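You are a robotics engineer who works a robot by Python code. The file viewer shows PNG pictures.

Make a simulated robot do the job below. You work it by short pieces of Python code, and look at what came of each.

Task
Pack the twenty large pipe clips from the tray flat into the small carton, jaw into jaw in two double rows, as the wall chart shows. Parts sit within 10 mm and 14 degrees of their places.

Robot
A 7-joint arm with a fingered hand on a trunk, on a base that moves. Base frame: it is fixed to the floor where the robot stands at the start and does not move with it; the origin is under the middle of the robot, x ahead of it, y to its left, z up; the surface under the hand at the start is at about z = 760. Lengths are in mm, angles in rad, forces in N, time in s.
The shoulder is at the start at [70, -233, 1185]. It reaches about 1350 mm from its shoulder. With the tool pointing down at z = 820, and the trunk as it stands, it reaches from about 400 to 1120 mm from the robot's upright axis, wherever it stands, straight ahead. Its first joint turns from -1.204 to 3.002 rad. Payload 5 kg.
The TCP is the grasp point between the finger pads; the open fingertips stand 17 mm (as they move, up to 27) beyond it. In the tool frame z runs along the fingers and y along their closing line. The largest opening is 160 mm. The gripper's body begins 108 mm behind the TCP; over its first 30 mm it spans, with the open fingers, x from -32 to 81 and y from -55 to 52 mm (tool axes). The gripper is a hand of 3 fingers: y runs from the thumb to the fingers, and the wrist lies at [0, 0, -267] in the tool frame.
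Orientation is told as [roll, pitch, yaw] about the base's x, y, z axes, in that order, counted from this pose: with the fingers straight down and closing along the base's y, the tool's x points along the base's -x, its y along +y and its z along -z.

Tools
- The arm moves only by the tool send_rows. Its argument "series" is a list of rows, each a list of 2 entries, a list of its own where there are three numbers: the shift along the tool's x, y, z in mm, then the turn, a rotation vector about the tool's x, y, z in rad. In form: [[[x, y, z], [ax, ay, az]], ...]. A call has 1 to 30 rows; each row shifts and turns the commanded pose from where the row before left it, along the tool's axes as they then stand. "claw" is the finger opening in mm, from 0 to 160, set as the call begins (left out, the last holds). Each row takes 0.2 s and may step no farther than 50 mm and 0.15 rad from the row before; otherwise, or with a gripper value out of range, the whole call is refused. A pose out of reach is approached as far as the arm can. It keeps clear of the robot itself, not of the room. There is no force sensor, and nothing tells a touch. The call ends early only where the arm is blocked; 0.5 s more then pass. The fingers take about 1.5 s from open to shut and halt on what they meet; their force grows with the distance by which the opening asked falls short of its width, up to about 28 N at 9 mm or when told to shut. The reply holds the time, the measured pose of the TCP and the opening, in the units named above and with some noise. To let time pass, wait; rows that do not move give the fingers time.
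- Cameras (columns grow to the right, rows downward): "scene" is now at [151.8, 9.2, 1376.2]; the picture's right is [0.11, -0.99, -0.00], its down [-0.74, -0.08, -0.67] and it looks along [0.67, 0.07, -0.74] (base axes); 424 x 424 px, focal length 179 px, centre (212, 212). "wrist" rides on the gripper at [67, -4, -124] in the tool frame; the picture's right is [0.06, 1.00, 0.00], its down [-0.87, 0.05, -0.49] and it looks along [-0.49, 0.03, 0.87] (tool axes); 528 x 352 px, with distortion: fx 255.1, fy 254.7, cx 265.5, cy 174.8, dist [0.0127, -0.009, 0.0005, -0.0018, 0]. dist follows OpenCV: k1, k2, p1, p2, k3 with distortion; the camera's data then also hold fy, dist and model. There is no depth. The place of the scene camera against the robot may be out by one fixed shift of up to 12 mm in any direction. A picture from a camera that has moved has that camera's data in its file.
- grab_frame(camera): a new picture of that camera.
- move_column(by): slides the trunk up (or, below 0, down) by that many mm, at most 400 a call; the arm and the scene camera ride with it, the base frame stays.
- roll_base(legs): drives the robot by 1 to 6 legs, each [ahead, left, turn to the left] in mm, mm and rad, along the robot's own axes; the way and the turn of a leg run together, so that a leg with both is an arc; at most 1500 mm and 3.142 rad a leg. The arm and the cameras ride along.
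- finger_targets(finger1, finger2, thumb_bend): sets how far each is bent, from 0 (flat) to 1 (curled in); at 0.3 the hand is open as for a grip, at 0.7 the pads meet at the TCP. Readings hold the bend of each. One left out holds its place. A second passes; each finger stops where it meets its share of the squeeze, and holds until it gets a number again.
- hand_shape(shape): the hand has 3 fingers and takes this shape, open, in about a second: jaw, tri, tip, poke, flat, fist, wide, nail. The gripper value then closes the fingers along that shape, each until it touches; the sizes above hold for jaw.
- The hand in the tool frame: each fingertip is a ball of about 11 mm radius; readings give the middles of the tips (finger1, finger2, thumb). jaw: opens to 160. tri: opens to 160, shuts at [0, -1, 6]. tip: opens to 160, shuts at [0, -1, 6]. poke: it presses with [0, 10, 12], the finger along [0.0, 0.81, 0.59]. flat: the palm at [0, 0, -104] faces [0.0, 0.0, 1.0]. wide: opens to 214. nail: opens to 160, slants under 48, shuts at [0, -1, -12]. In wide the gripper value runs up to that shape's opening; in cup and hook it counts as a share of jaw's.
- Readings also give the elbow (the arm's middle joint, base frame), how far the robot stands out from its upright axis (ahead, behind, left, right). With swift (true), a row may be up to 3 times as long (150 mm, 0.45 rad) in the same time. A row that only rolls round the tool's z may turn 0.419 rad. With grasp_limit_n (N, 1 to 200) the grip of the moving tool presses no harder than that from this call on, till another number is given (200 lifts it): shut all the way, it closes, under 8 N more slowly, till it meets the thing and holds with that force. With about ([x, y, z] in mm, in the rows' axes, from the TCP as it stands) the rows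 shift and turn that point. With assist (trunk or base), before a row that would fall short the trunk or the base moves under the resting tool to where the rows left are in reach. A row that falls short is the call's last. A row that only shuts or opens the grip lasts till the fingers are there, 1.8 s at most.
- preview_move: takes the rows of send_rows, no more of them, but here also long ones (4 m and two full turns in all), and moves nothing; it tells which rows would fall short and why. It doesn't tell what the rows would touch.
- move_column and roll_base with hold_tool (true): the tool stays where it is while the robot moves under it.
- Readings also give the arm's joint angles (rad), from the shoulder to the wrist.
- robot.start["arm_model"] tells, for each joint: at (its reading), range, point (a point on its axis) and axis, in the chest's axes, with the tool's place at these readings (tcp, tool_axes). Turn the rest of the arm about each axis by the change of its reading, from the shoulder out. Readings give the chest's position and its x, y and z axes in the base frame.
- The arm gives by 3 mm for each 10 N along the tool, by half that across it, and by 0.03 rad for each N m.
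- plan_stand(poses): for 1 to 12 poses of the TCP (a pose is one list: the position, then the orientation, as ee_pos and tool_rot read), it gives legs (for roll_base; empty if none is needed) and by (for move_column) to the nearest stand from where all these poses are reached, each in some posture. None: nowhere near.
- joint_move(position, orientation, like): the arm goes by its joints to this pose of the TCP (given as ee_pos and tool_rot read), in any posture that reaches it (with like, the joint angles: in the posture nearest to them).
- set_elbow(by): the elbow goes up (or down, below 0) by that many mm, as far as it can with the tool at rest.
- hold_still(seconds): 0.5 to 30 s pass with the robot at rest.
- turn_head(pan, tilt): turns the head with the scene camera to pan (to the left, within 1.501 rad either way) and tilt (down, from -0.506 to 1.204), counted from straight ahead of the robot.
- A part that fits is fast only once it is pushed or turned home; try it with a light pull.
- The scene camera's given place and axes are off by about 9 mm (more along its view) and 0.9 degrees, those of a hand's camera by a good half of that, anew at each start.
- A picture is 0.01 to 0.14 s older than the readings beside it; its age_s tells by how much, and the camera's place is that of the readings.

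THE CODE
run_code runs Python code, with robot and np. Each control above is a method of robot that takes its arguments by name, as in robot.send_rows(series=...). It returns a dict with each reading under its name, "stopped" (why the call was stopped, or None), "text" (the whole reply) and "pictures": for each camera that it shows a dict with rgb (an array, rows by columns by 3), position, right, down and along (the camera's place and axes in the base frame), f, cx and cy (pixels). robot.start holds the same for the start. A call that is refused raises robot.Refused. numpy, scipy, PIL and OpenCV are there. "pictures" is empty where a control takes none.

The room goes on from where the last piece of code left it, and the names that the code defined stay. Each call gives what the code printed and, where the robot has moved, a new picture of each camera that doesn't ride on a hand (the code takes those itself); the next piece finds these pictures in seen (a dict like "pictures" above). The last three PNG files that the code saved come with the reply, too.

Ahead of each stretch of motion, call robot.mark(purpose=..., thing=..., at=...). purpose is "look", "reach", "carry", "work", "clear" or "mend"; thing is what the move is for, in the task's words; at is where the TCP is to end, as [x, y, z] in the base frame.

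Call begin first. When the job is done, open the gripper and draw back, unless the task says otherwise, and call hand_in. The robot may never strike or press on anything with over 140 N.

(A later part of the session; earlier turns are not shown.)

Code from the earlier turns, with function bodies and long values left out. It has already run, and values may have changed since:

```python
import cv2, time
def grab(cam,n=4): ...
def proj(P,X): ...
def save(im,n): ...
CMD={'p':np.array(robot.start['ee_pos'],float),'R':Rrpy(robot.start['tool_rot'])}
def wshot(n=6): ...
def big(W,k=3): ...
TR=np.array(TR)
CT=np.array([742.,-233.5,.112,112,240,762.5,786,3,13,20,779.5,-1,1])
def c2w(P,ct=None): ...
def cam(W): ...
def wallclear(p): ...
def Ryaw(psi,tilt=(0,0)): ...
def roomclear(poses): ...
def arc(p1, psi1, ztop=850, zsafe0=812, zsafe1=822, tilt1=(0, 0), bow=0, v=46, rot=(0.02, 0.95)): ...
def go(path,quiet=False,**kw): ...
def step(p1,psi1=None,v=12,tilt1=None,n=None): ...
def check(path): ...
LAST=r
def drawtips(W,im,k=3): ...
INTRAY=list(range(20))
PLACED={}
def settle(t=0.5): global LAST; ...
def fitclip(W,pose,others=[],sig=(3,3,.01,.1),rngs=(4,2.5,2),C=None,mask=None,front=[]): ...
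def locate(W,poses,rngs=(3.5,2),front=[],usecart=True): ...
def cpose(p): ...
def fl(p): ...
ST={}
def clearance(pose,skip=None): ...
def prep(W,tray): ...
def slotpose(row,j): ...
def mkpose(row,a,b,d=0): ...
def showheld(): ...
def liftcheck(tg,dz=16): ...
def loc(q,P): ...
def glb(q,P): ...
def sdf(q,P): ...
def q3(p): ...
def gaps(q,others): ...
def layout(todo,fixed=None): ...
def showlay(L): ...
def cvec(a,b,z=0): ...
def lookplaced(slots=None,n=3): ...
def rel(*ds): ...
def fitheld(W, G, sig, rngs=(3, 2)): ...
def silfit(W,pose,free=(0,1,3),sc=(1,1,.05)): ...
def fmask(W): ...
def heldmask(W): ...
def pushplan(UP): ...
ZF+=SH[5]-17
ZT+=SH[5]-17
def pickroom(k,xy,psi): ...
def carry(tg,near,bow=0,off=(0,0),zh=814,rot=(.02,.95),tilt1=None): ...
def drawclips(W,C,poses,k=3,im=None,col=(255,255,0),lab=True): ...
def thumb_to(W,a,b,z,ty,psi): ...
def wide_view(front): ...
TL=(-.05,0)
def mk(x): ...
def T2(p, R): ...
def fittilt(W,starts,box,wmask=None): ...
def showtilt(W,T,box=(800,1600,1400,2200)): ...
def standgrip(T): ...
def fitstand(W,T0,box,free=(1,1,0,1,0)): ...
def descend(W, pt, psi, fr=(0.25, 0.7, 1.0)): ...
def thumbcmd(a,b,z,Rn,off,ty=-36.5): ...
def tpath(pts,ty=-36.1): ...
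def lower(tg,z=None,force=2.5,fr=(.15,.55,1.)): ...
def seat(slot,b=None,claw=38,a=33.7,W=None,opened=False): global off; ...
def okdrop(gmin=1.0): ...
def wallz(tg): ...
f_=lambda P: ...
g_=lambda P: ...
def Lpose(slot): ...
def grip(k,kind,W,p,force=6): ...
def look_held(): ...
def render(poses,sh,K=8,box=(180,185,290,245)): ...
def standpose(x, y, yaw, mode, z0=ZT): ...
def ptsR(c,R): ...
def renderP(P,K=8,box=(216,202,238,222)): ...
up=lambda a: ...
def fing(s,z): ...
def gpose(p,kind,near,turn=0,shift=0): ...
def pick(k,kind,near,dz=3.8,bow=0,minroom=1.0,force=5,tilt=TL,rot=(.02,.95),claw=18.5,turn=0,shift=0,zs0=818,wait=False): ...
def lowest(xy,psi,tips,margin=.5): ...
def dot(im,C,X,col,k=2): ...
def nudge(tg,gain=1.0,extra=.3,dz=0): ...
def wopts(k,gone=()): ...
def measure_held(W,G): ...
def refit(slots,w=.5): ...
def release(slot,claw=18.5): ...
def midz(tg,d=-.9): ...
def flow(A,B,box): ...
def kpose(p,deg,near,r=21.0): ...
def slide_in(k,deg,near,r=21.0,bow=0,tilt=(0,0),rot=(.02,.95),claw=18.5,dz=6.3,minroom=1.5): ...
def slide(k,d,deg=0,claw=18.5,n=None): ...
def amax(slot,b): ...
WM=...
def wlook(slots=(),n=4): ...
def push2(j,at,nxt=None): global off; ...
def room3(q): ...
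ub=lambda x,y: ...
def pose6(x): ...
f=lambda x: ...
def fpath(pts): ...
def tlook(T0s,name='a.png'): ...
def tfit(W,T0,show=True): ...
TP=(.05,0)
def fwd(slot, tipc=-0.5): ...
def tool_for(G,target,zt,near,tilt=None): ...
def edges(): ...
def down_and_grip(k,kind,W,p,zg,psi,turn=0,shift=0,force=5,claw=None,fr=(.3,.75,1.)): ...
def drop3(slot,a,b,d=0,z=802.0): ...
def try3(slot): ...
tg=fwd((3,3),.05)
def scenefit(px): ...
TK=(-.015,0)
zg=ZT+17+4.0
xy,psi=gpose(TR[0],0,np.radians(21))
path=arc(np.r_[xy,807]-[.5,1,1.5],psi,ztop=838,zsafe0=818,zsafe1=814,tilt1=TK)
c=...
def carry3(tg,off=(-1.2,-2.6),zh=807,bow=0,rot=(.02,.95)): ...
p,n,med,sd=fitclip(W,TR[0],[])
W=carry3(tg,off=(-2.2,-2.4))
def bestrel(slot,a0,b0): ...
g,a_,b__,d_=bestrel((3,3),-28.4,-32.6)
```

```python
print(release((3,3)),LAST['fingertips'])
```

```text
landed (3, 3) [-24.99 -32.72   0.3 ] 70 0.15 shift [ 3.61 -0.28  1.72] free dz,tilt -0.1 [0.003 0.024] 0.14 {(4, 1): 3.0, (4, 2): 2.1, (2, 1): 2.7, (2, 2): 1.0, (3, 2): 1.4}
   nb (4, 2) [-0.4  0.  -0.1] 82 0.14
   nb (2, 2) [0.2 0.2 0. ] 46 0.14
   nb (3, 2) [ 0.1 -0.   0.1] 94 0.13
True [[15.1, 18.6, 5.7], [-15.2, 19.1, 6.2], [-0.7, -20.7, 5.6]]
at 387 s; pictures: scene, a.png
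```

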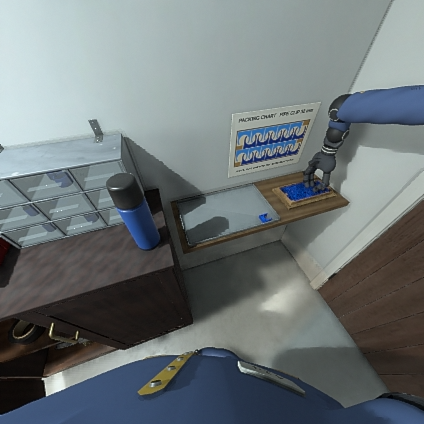

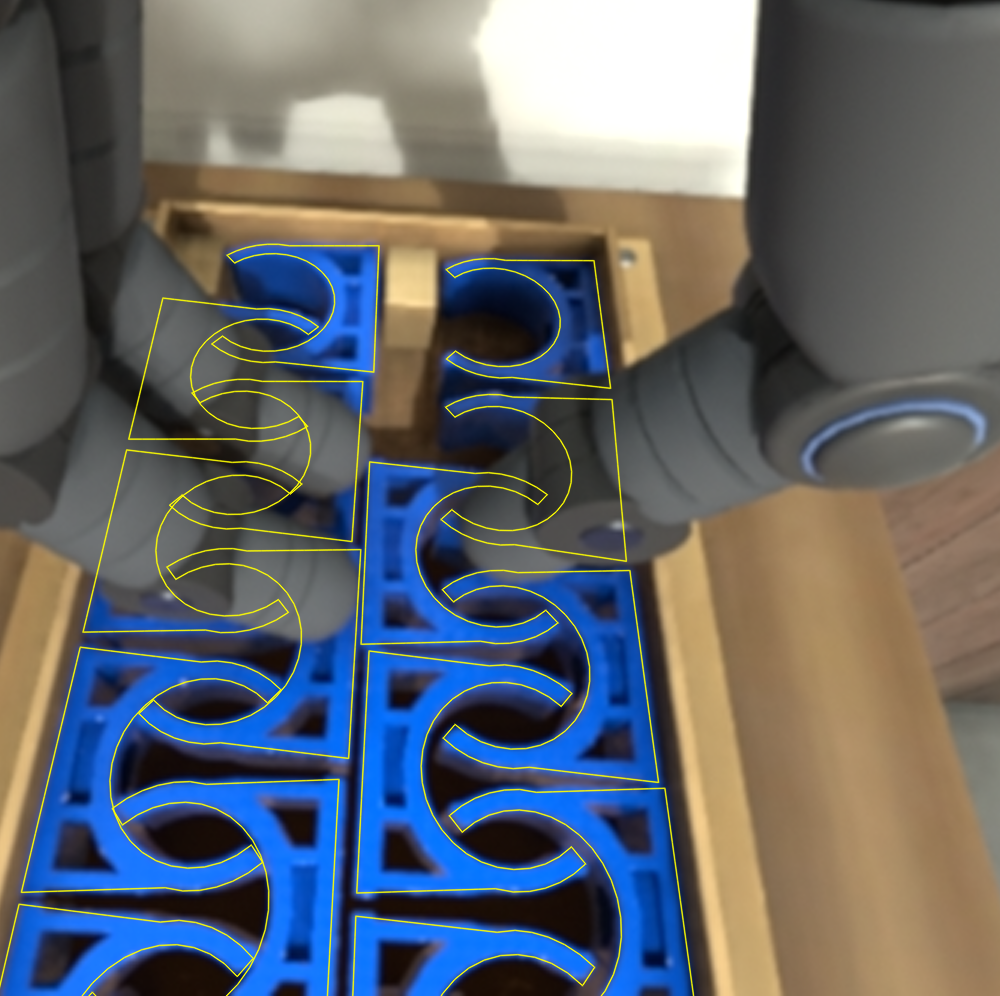

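```python
slide_in(5,-32.4,-20,r=21.5); slide(5,(20,2))
xy,psi=gpose(TR[5],0,np.radians(12)); print(np.degrees(psi),pickroom(5,xy,psi),roomclear([(np.r_[xy,784],Ryaw(psi,TL))]))
```

```text
clip 5 psi -20 room (10.3, 'rim', 2.7)
rows 10 every row is in reach clear front/side/cab [103. 124. 313.]
 hover (78, 0.22) [1.  1.3 1.8] clip moved [-0.    0.05 -0.    0.  ] 72 0.18 [[15.1, 18.6, 5.7], [-14.2, 20.0, 6.0], [-0.7, -20.7, 5.6]]
 down (82, 0.17) [ 0.29 -0.19  0.47]
 gap 4.9 [[14.7, 12.8, 6.6], [-15.0, 13.2, 6.0], [-0.3, -14.2, 5.5]]
rows 3 every row is in reach clear front/side/cab [172. 414. 313.]
 slid (0, 0) [-0.66  1.38 -0.    0.07] 93 0.18
16.28207955440621 (8.7, 'rim', 4.0) [198. 414. 312.]
at 394 s; pictures: scene, a.png
```

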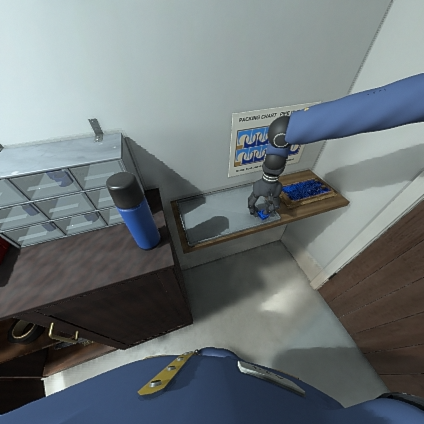

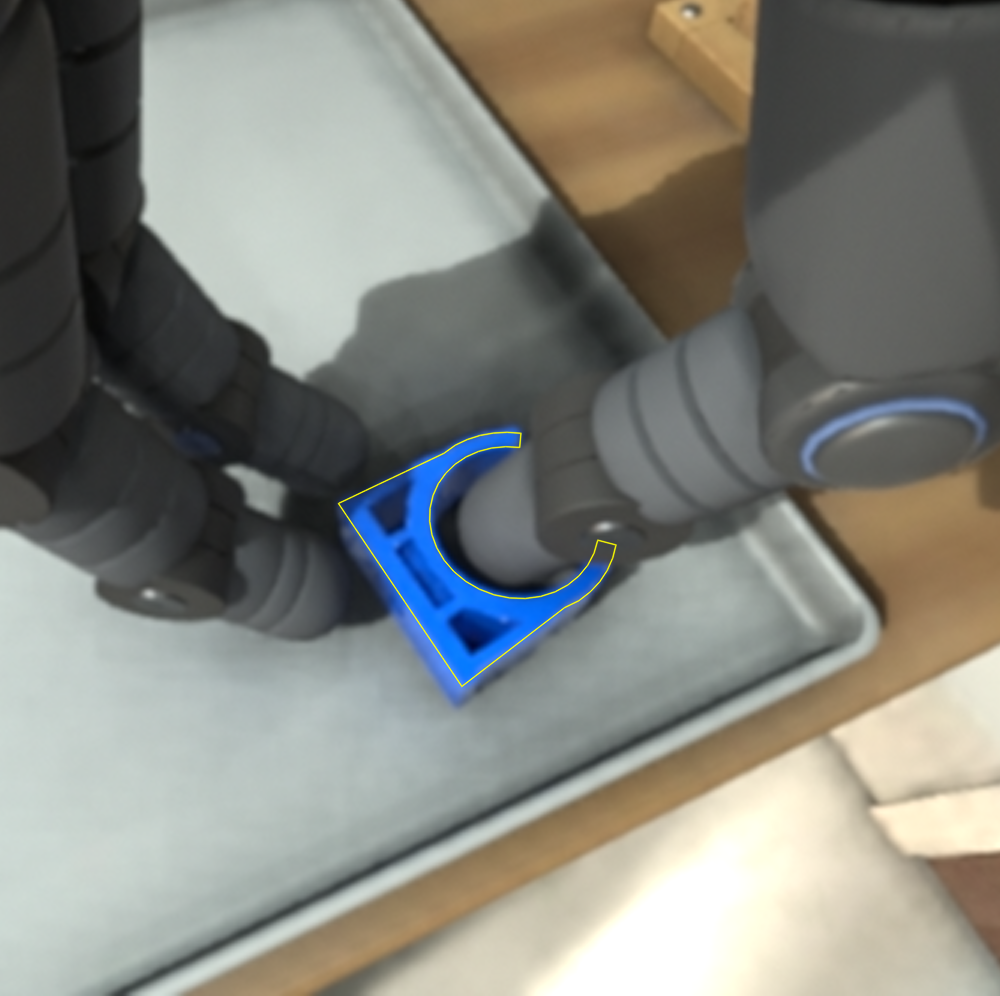

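```python
g,a_,b__,d_=bestrel((3,4),-29.2,-76.2); tg=mkpose(3,a_,b__,d_); print(clearance(tg))
pick(5,0,16,dz=3.6,zs0=807,tilt=TK)
W=carry3(tg,off=(-2.2,-2.4)); refit([(3,3)],.6); refit([(4,1),(2,1)],.4); showheld()
```

```text
[(np.float64(1.58), np.float64(-29.8), np.float64(-75.9), -1.5), (np.float64(1.54), np.float64(-29.8), np.float64(-75.6), -0.75), (np.float64(1.51), np.float64(-29.5), np.float64(-75.6), -1.5), (np.float64(1.51), np.float64(-29.5), np.float64(-75.9), -1.5)]
{'block': 2.7, (4, 1): -0.2, (4, 0): -0.5, (2, 0): 5.1, (3, 3): 2.9}
clip 5 psi 16 room (8.7, 'rim', 4.0)
rows 6 every row is in reach clear front/side/cab [172. 412. 313.]
 hover (80, 0.35) [0.1 1.9 1.1] clip moved [ 0.02 -0.02  0.    0.  ] 79 0.23 elbow 160 [[14.4, 19.3, 6.9], [-13.9, 19.0, 6.5], [0.4, -22.2, 4.2]]
 down (78, 0.23) [-0.12  0.26 -0.43] [ 0.03 -0.    0.    0.  ] ee z 783.8 cmd 781.5 [[14.4, 19.3, 6.9], [-13.9, 19.0, 6.5], [0.4, -22.2, 4.2]]
 gap 8.5 [[15.0, 14.2, 6.2], [-15.1, 14.0, 5.6], [-0.2, -16.2, 3.5]] before [ -0.04 -23.15  19.87]
 shut [ -0.63 -22.5   19.86] -0.1 75 0.4 pads [10.0, 9.7, 9.9]
rows 16 every row is in reach clear front/side/cab [101.  77. 313.]
held [ -0.38 -22.83  19.15] yaw 0.05 tilt [ 0.007 -0.085] n 80 0.16 | free [ -0.1 -23.1  18.4] [ 0.003 -0.104] 0.14
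 view (541, 0.29) [ 1.  -0.2  0.5 -0.2 -0.3 -1.7] held at [-30.41 -75.35  -1.86] z 790.6 tool-cmd [1.5 2.8 1.6] gap 8.4 elbow 118
err [-0.61  0.55 -0.36] {'block': 3.1, (4, 1): -0.4, (4, 0): -1.4, (2, 0): 5.7, (3, 3): 2.6} [[15.0, 14.2, 6.2], [-15.1, 14.0, 5.6], [-0.2, -16.2, 3.5]]
  refit (3, 3) [-0.02 -0.07  0.44] 98 0.13
  refit (4, 1) [0.18 0.1  0.14] 65 0.14
  refit (2, 1) [0.22 0.36 0.41] 44 0.14
at 402 s; pictures: scene, a.png
```

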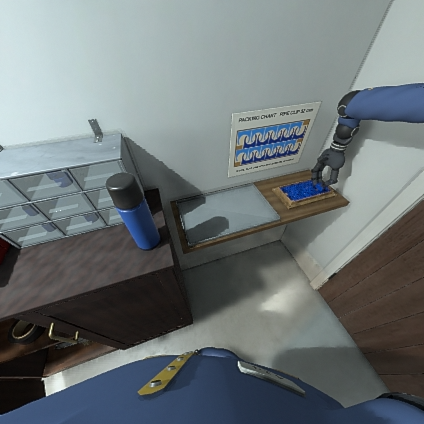

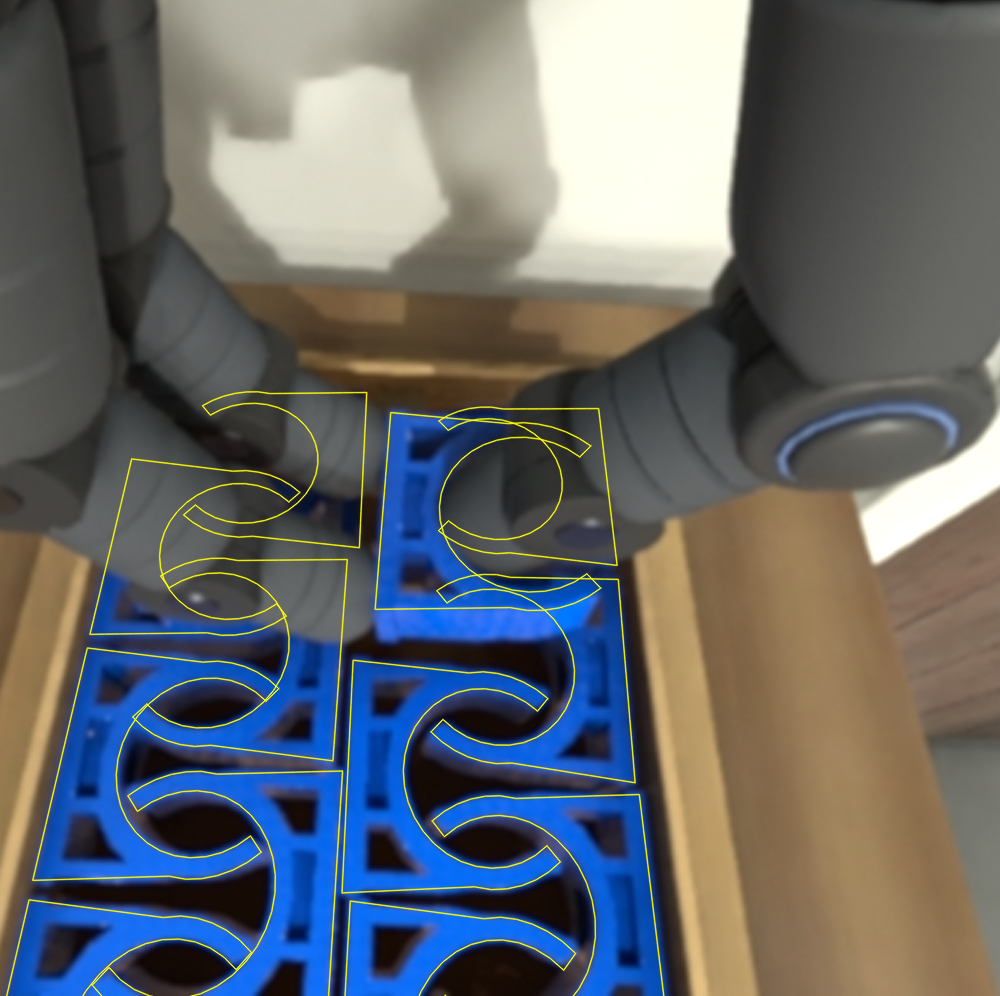

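```python
lower(mkpose(3,-30.3,-76.3,-1.2),z=801.6,fr=(.35,1.)); try3((3,4))
```

```text
held [ -0.45 -23.29  19.23] yaw -0.36 tilt [ 0.004 -0.081] n 78 0.16 | free [ -0.2 -23.4  18.7] [-0.003 -0.091] 0.13
 view (528, 0.27) [ 0.8  1.5  0.  -0.1 -0.5 -2. ] held at [-30.22 -77.03  -0.6 ] z 783.5 tool-cmd [2.1 2.2 1.5] gap 8.9 elbow 120
 target [-30.3 -76.3  -1.2] err [ 0.08 -0.73  0.6 ] tool z 801.5 of 801.6 {'block': 2.0, (4, 1): -1.4, (4, 0): -0.1, (2, 0): 5.5, (3, 3): 3.7} [[15.0, 14.2, 6.2], [-15.1, 14.0, 5.6], [-0.9, -17.1, 5.1]]
 back bottom [[-4.0, -98.0, 781.4], [-3.5, -56.6, 781.3]] tips bottom [[-43.1, -91.5, 784.6], [-42.8, -62.3, 784.5]] after swing {'block': 2.0, (4, 1): 0.9, (4, 0): 2.4, (2, 0): 2.7, (2, 1): 5.0, (3, 3): 3.5}
NOT RELEASED {'block': 2.0, (4, 1): -1.4, (4, 0): -0.1, (2, 0): 5.5, (3, 3): 3.7} {'block': 1.6, (4, 1): 0.7, (4, 0): 2.6, (2, 0): 2.7, (2, 1): 5.0, (3, 3): 3.9}
at 402 s; pictures: scene, a.png
```

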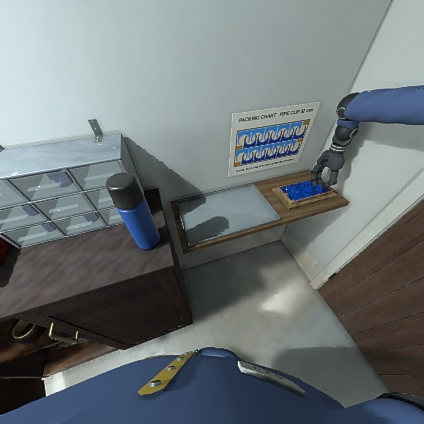

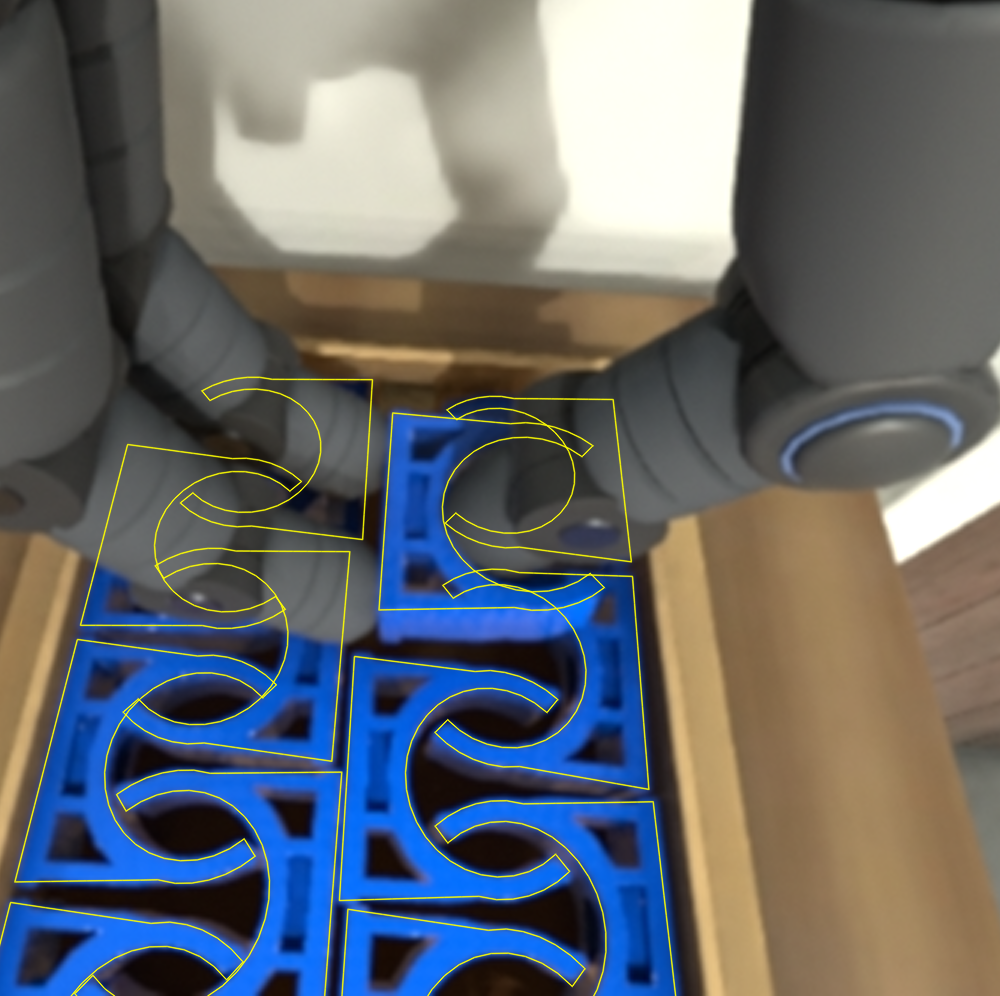

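```python
nudge(mkpose(3,-29.6,-75.9,-.9),extra=.1); try3((3,4))
```

```text
held [ -0.38 -23.29  20.31] yaw -0.38 tilt [-0.003 -0.06 ] n 79 0.22 | free [  0.1 -23.   20.1] [-0.025 -0.044] 0.17
 view (533, 0.27) [ 1.7  1.2  0.3 -0.1 -0.4 -1.8] held at [-29.77 -75.94  -0.59] z 782.8 tool-cmd [1.9 2.  1.9] gap 7.7 elbow 119
 err [-0.17 -0.04  0.31] {'block': 3.1, (4, 1): -0.6, (4, 0): -0.2, (2, 0): 5.1, (3, 3): 2.6} (0.22, np.float64(0.04406141951971533))
 back bottom [[-3.5, -96.9, 781.1], [-3.1, -55.5, 781.3]] tips bottom [[-42.7, -90.4, 783.5], [-42.4, -61.2, 783.6]] after swing {'block': 3.1, (4, 1): 1.9, (4, 0): 2.2, (2, 0): 2.3, (2, 1): 4.6, (3, 3): 2.4}
landed (3, 4) [-27.26 -75.67  -2.06] 77 0.14 shift [ 2.51  0.27 -1.47] free dz,tilt 0.3 [0.001 0.002] 0.13 {'block': 2.7, (4, 1): 2.3, (4, 0): 1.4, (2, 0): 2.6, (2, 1): 4.4, (3, 3): 2.8}
   nb (4, 1) [0.1 0.1 0.1] 78 0.14
   nb (3, 3) [-0.  -0.   0.1] 98 0.15
True [[15.2, 19.7, 5.0], [-14.6, 19.1, 5.8], [-0.1, -22.2, 5.1]]
at 404 s; pictures: scene, a.png
```

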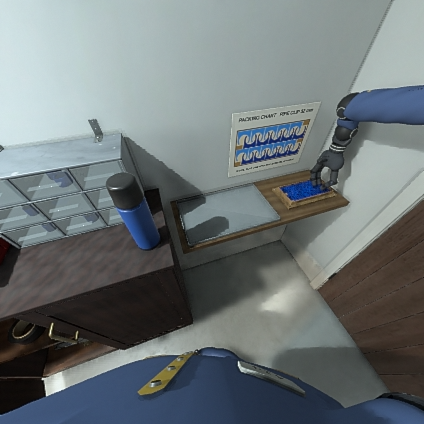

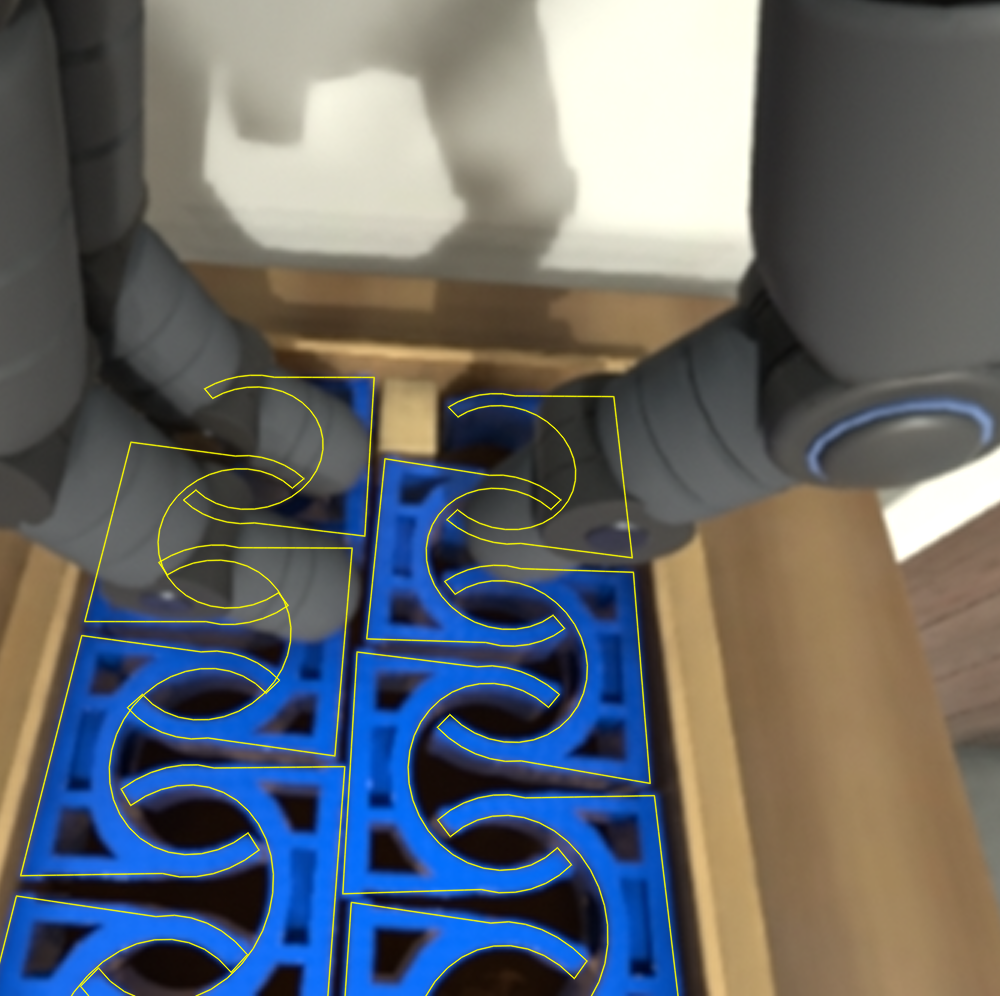

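```python
pe=c2w([-5,45,905]); robot.mark(purpose='clear',thing='small carton',at=fl(pe))
go(rel((0,0,12),(1,4,32)),quiet=True)
path=step(pe,CT[2]-np.pi/2,tilt1=(0,0),n=5); assert check(path); go(path,quiet=True,claw=130,grasp_limit_n=200); settle(.6)
print(LAST['finger_gap'],LAST['ee_pos'],int(wallclear(LAST['elbow'])-90))
W=prep(wshot(10),INTRAY); W['fm']=np.zeros_like(WM); print(locate(W,list(PLACED.values()),rngs=(3.5,2.5,2)))
for s in sorted(PLACED):
    oth=[v for t,v in PLACED.items() if t!=s]; q,n,med,sd=fitclip(W,PLACED[s],oth,rngs=(2.5,2)); q2,_,m2,_=fitclip(W,np.r_[q,0,0],oth,sig=(2,2,2,.08,.08,.08),rngs=(2.5,2)); e=cpose(q)-cpose(slotpose(*s))
    print(s,'off',e.round(1),'dist',round(float(np.hypot(*e[:2])),1),'dz',round(q2[2]-ZF,1),'tilt',np.degrees(q2[4:]).round(0),n,med)
save(np.clip(big(W,3)*1.15,0,255).astype(np.uint8),'a.png')
# top view, far wall up, as the chart is drawn
aa,bb=np.meshgrid(np.arange(75,-75,-.25),np.arange(140,-140,-.25),indexing='ij'); uv=proj(cam(W),c2w(np.c_[aa.ravel(),bb.ravel(),np.full(aa.size,779.5)])).astype(np.float32)
top=cv2.remap(W['rgb'],uv[:,0].reshape(aa.shape),uv[:,1].reshape(aa.shape),cv2.INTER_CUBIC); save(np.clip(top*1.15,0,255).astype(np.uint8),'b.png')
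S=grab('scene',8); save(cv2.resize(S['rgb'][95:215,220:360],None,fx=8,fy=8,interpolation=cv2.INTER_CUBIC),'c.png')
```

```text
rows 5 every row is in reach clear front/side/cab [100. 114. 689.]
127.8 [733.5, -181.9, 906.1] 119
(1784, 0.24)
(1, 0) off [-0.2  1.1 -1.9] dist 1.1 dz -0.7 tilt [-1. -1.] 75 0.1
(1, 1) off [0.5 1.1 0.1] dist 1.2 dz -0.2 tilt [-0. -0.] 84 0.08
(1, 2) off [ 1.2  1.1 -0.1] dist 1.6 dz 0.9 tilt [-1.  0.] 75 0.08
(1, 3) off [1.1 0.1 0.1] dist 1.1 dz 0.3 tilt [-0. -1.] 78 0.1
(1, 4) off [ 1.2 -0.2 -0.5] dist 1.2 dz 0.2 tilt [-0.  1.] 66 0.1
(2, 0) off [ 1.6 -0.4  0.9] dist 1.6 dz -0.1 tilt [-1.  1.] 76 0.11
(2, 1) off [ 3.6 -0.  -0.5] dist 3.6 dz 0.1 tilt [0. 0.] 84 0.11
(2, 2) off [ 1.7 -0.4 -0.6] dist 1.8 dz -0.3 tilt [-0. -0.] 86 0.08
(2, 3) off [2.  1.4 0.3] dist 2.4 dz -0.2 tilt [-0.  1.] 90 0.09
(2, 4) off [0.9 1.1 0.9] dist 1.4 dz 0.1 tilt [-1. -1.] 90 0.09
(3, 0) off [-0.9 -0.7  2.4] dist 1.1 dz -1.2 tilt [ 0. -1.] 85 0.11
(3, 1) off [0.8 0.1 0.6] dist 0.8 dz -0.5 tilt [1. 0.] 90 0.08
(3, 2) off [ 0.9 -0.8 -0.2] dist 1.2 dz -0.6 tilt [ 0. -1.] 88 0.09
(3, 3) off [ 2.4 -0.2  0.4] dist 2.4 dz -0.8 tilt [0. 0.] 87 0.13
(3, 4) off [ 0.2  0.2 -2.8] dist 0.3 dz -0.5 tilt [0. 1.] 82 0.09
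(4, 0) off [ 0.4 -0.   0.4] dist 0.4 dz 0.2 tilt [-1. -1.] 61 0.14
(4, 1) off [ 0.5  0.3 -2.3] dist 0.6 dz -0.5 tilt [0. 0.] 79 0.1
(4, 2) off [ 0.2  1.2 -0.2] dist 1.2 dz -0.5 tilt [-0. -0.] 80 0.1
(4, 3) off [-1.2  0.   0.2] dist 1.2 dz 0.6 tilt [1. 1.] 82 0.12
(4, 4) off [-0.1  1.5  0.1] dist 1.5 dz 0.3 tilt [-1. -1.] 89 0.09
at 407 s; pictures: scene, a.png, b.png, c.png
```

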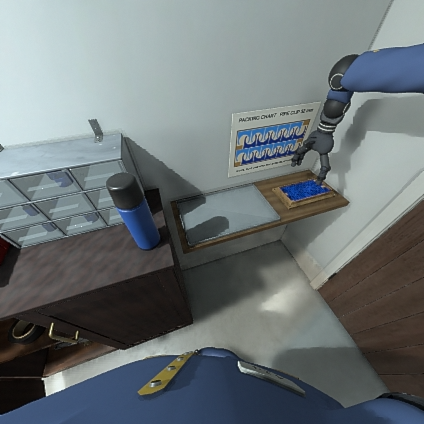

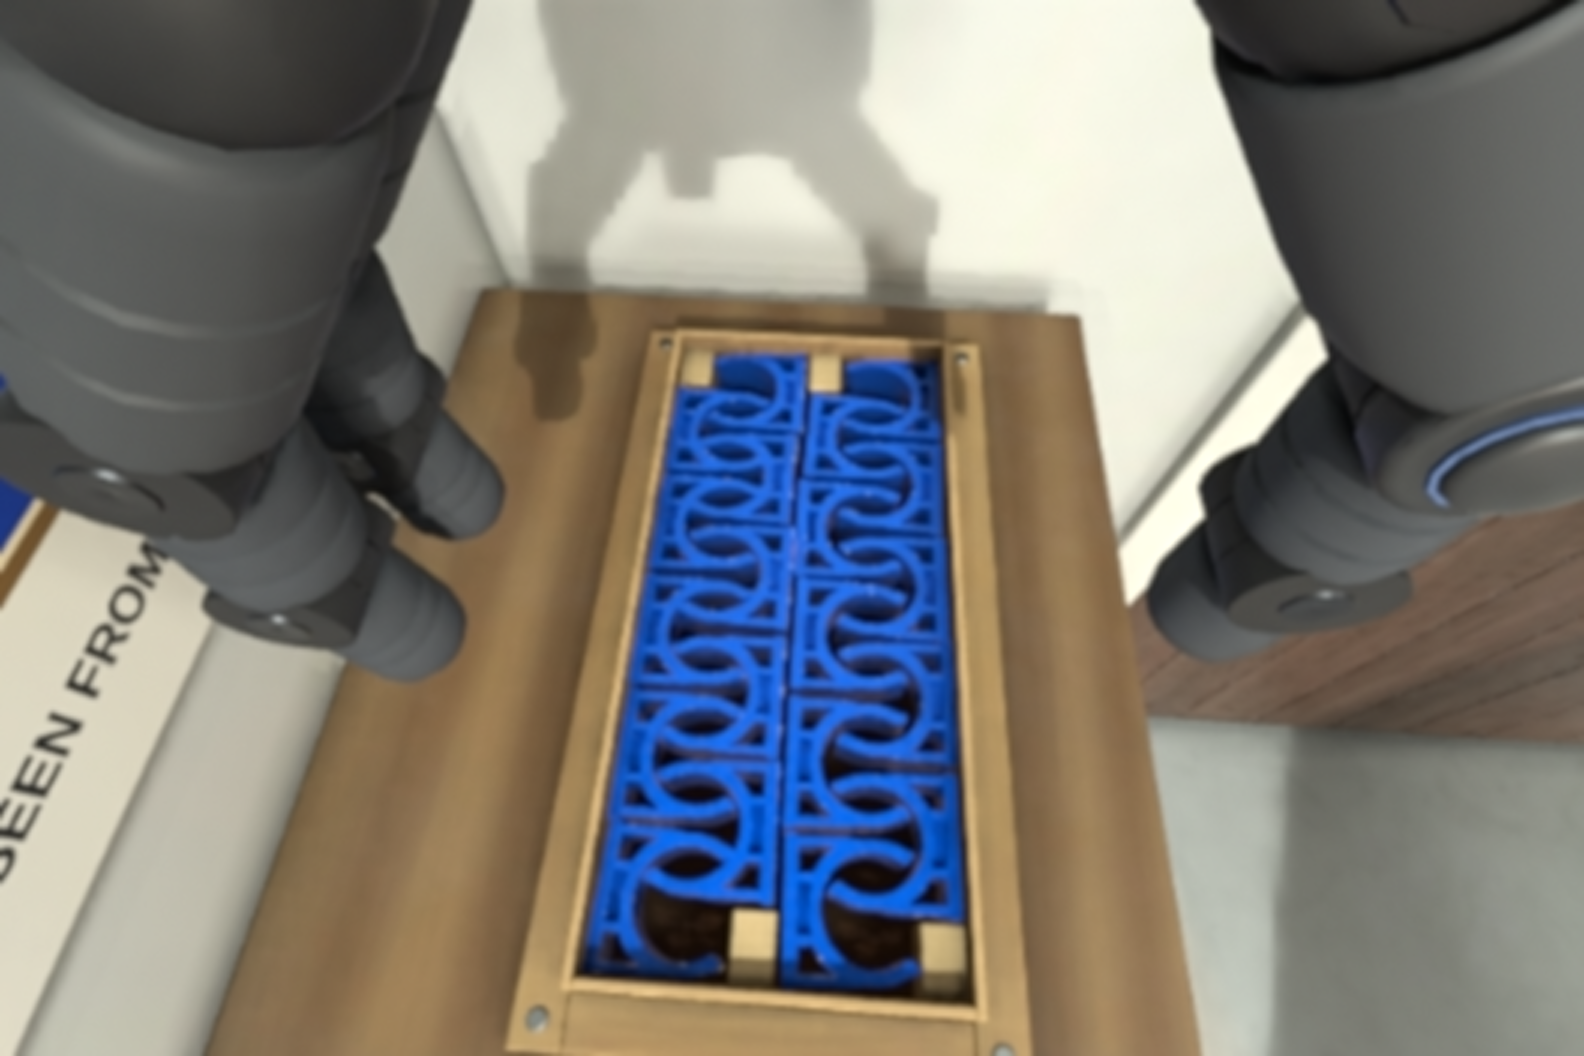

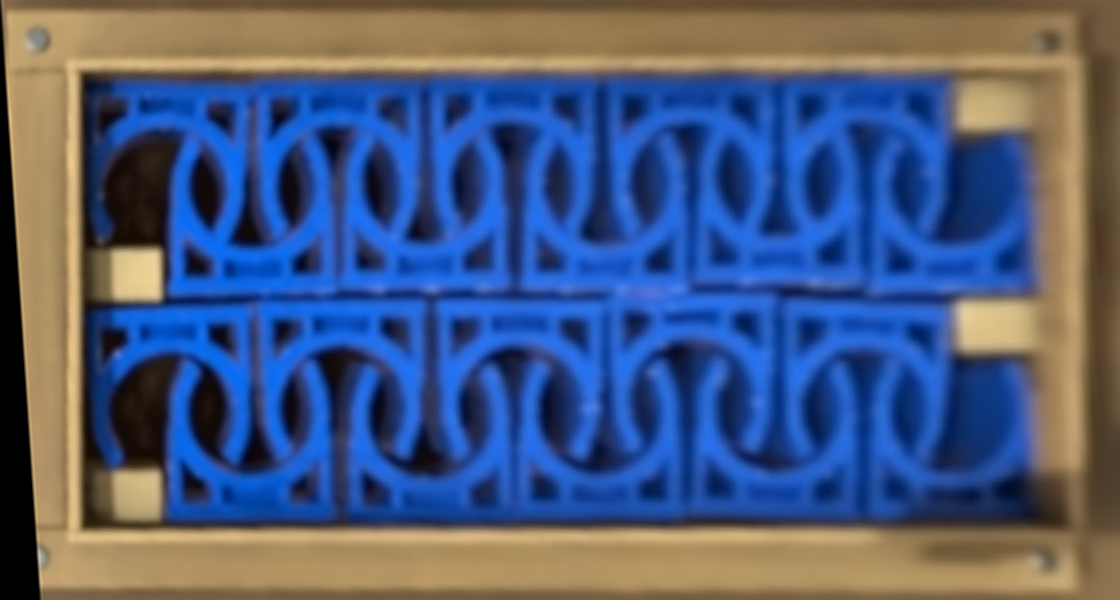

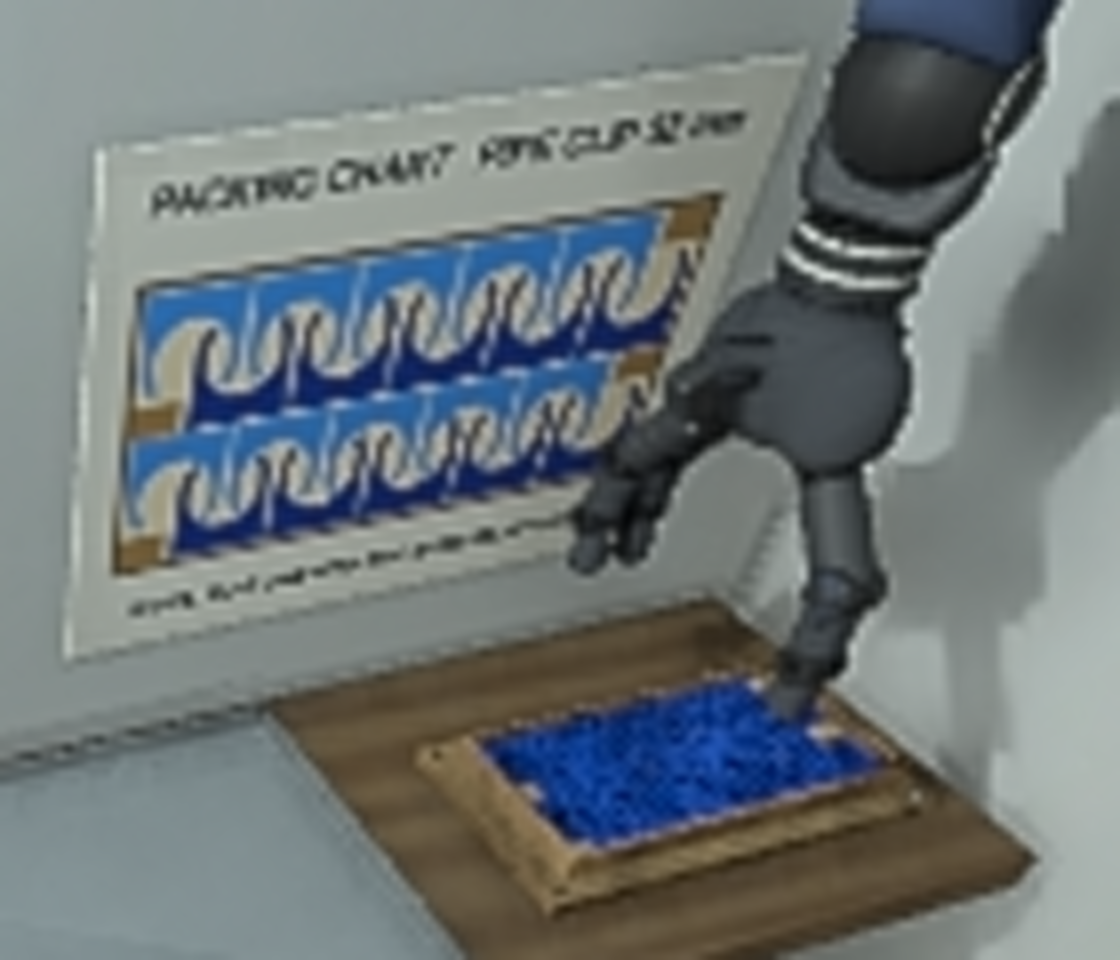

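Request:
hand_in()

```text
Handed in.
```

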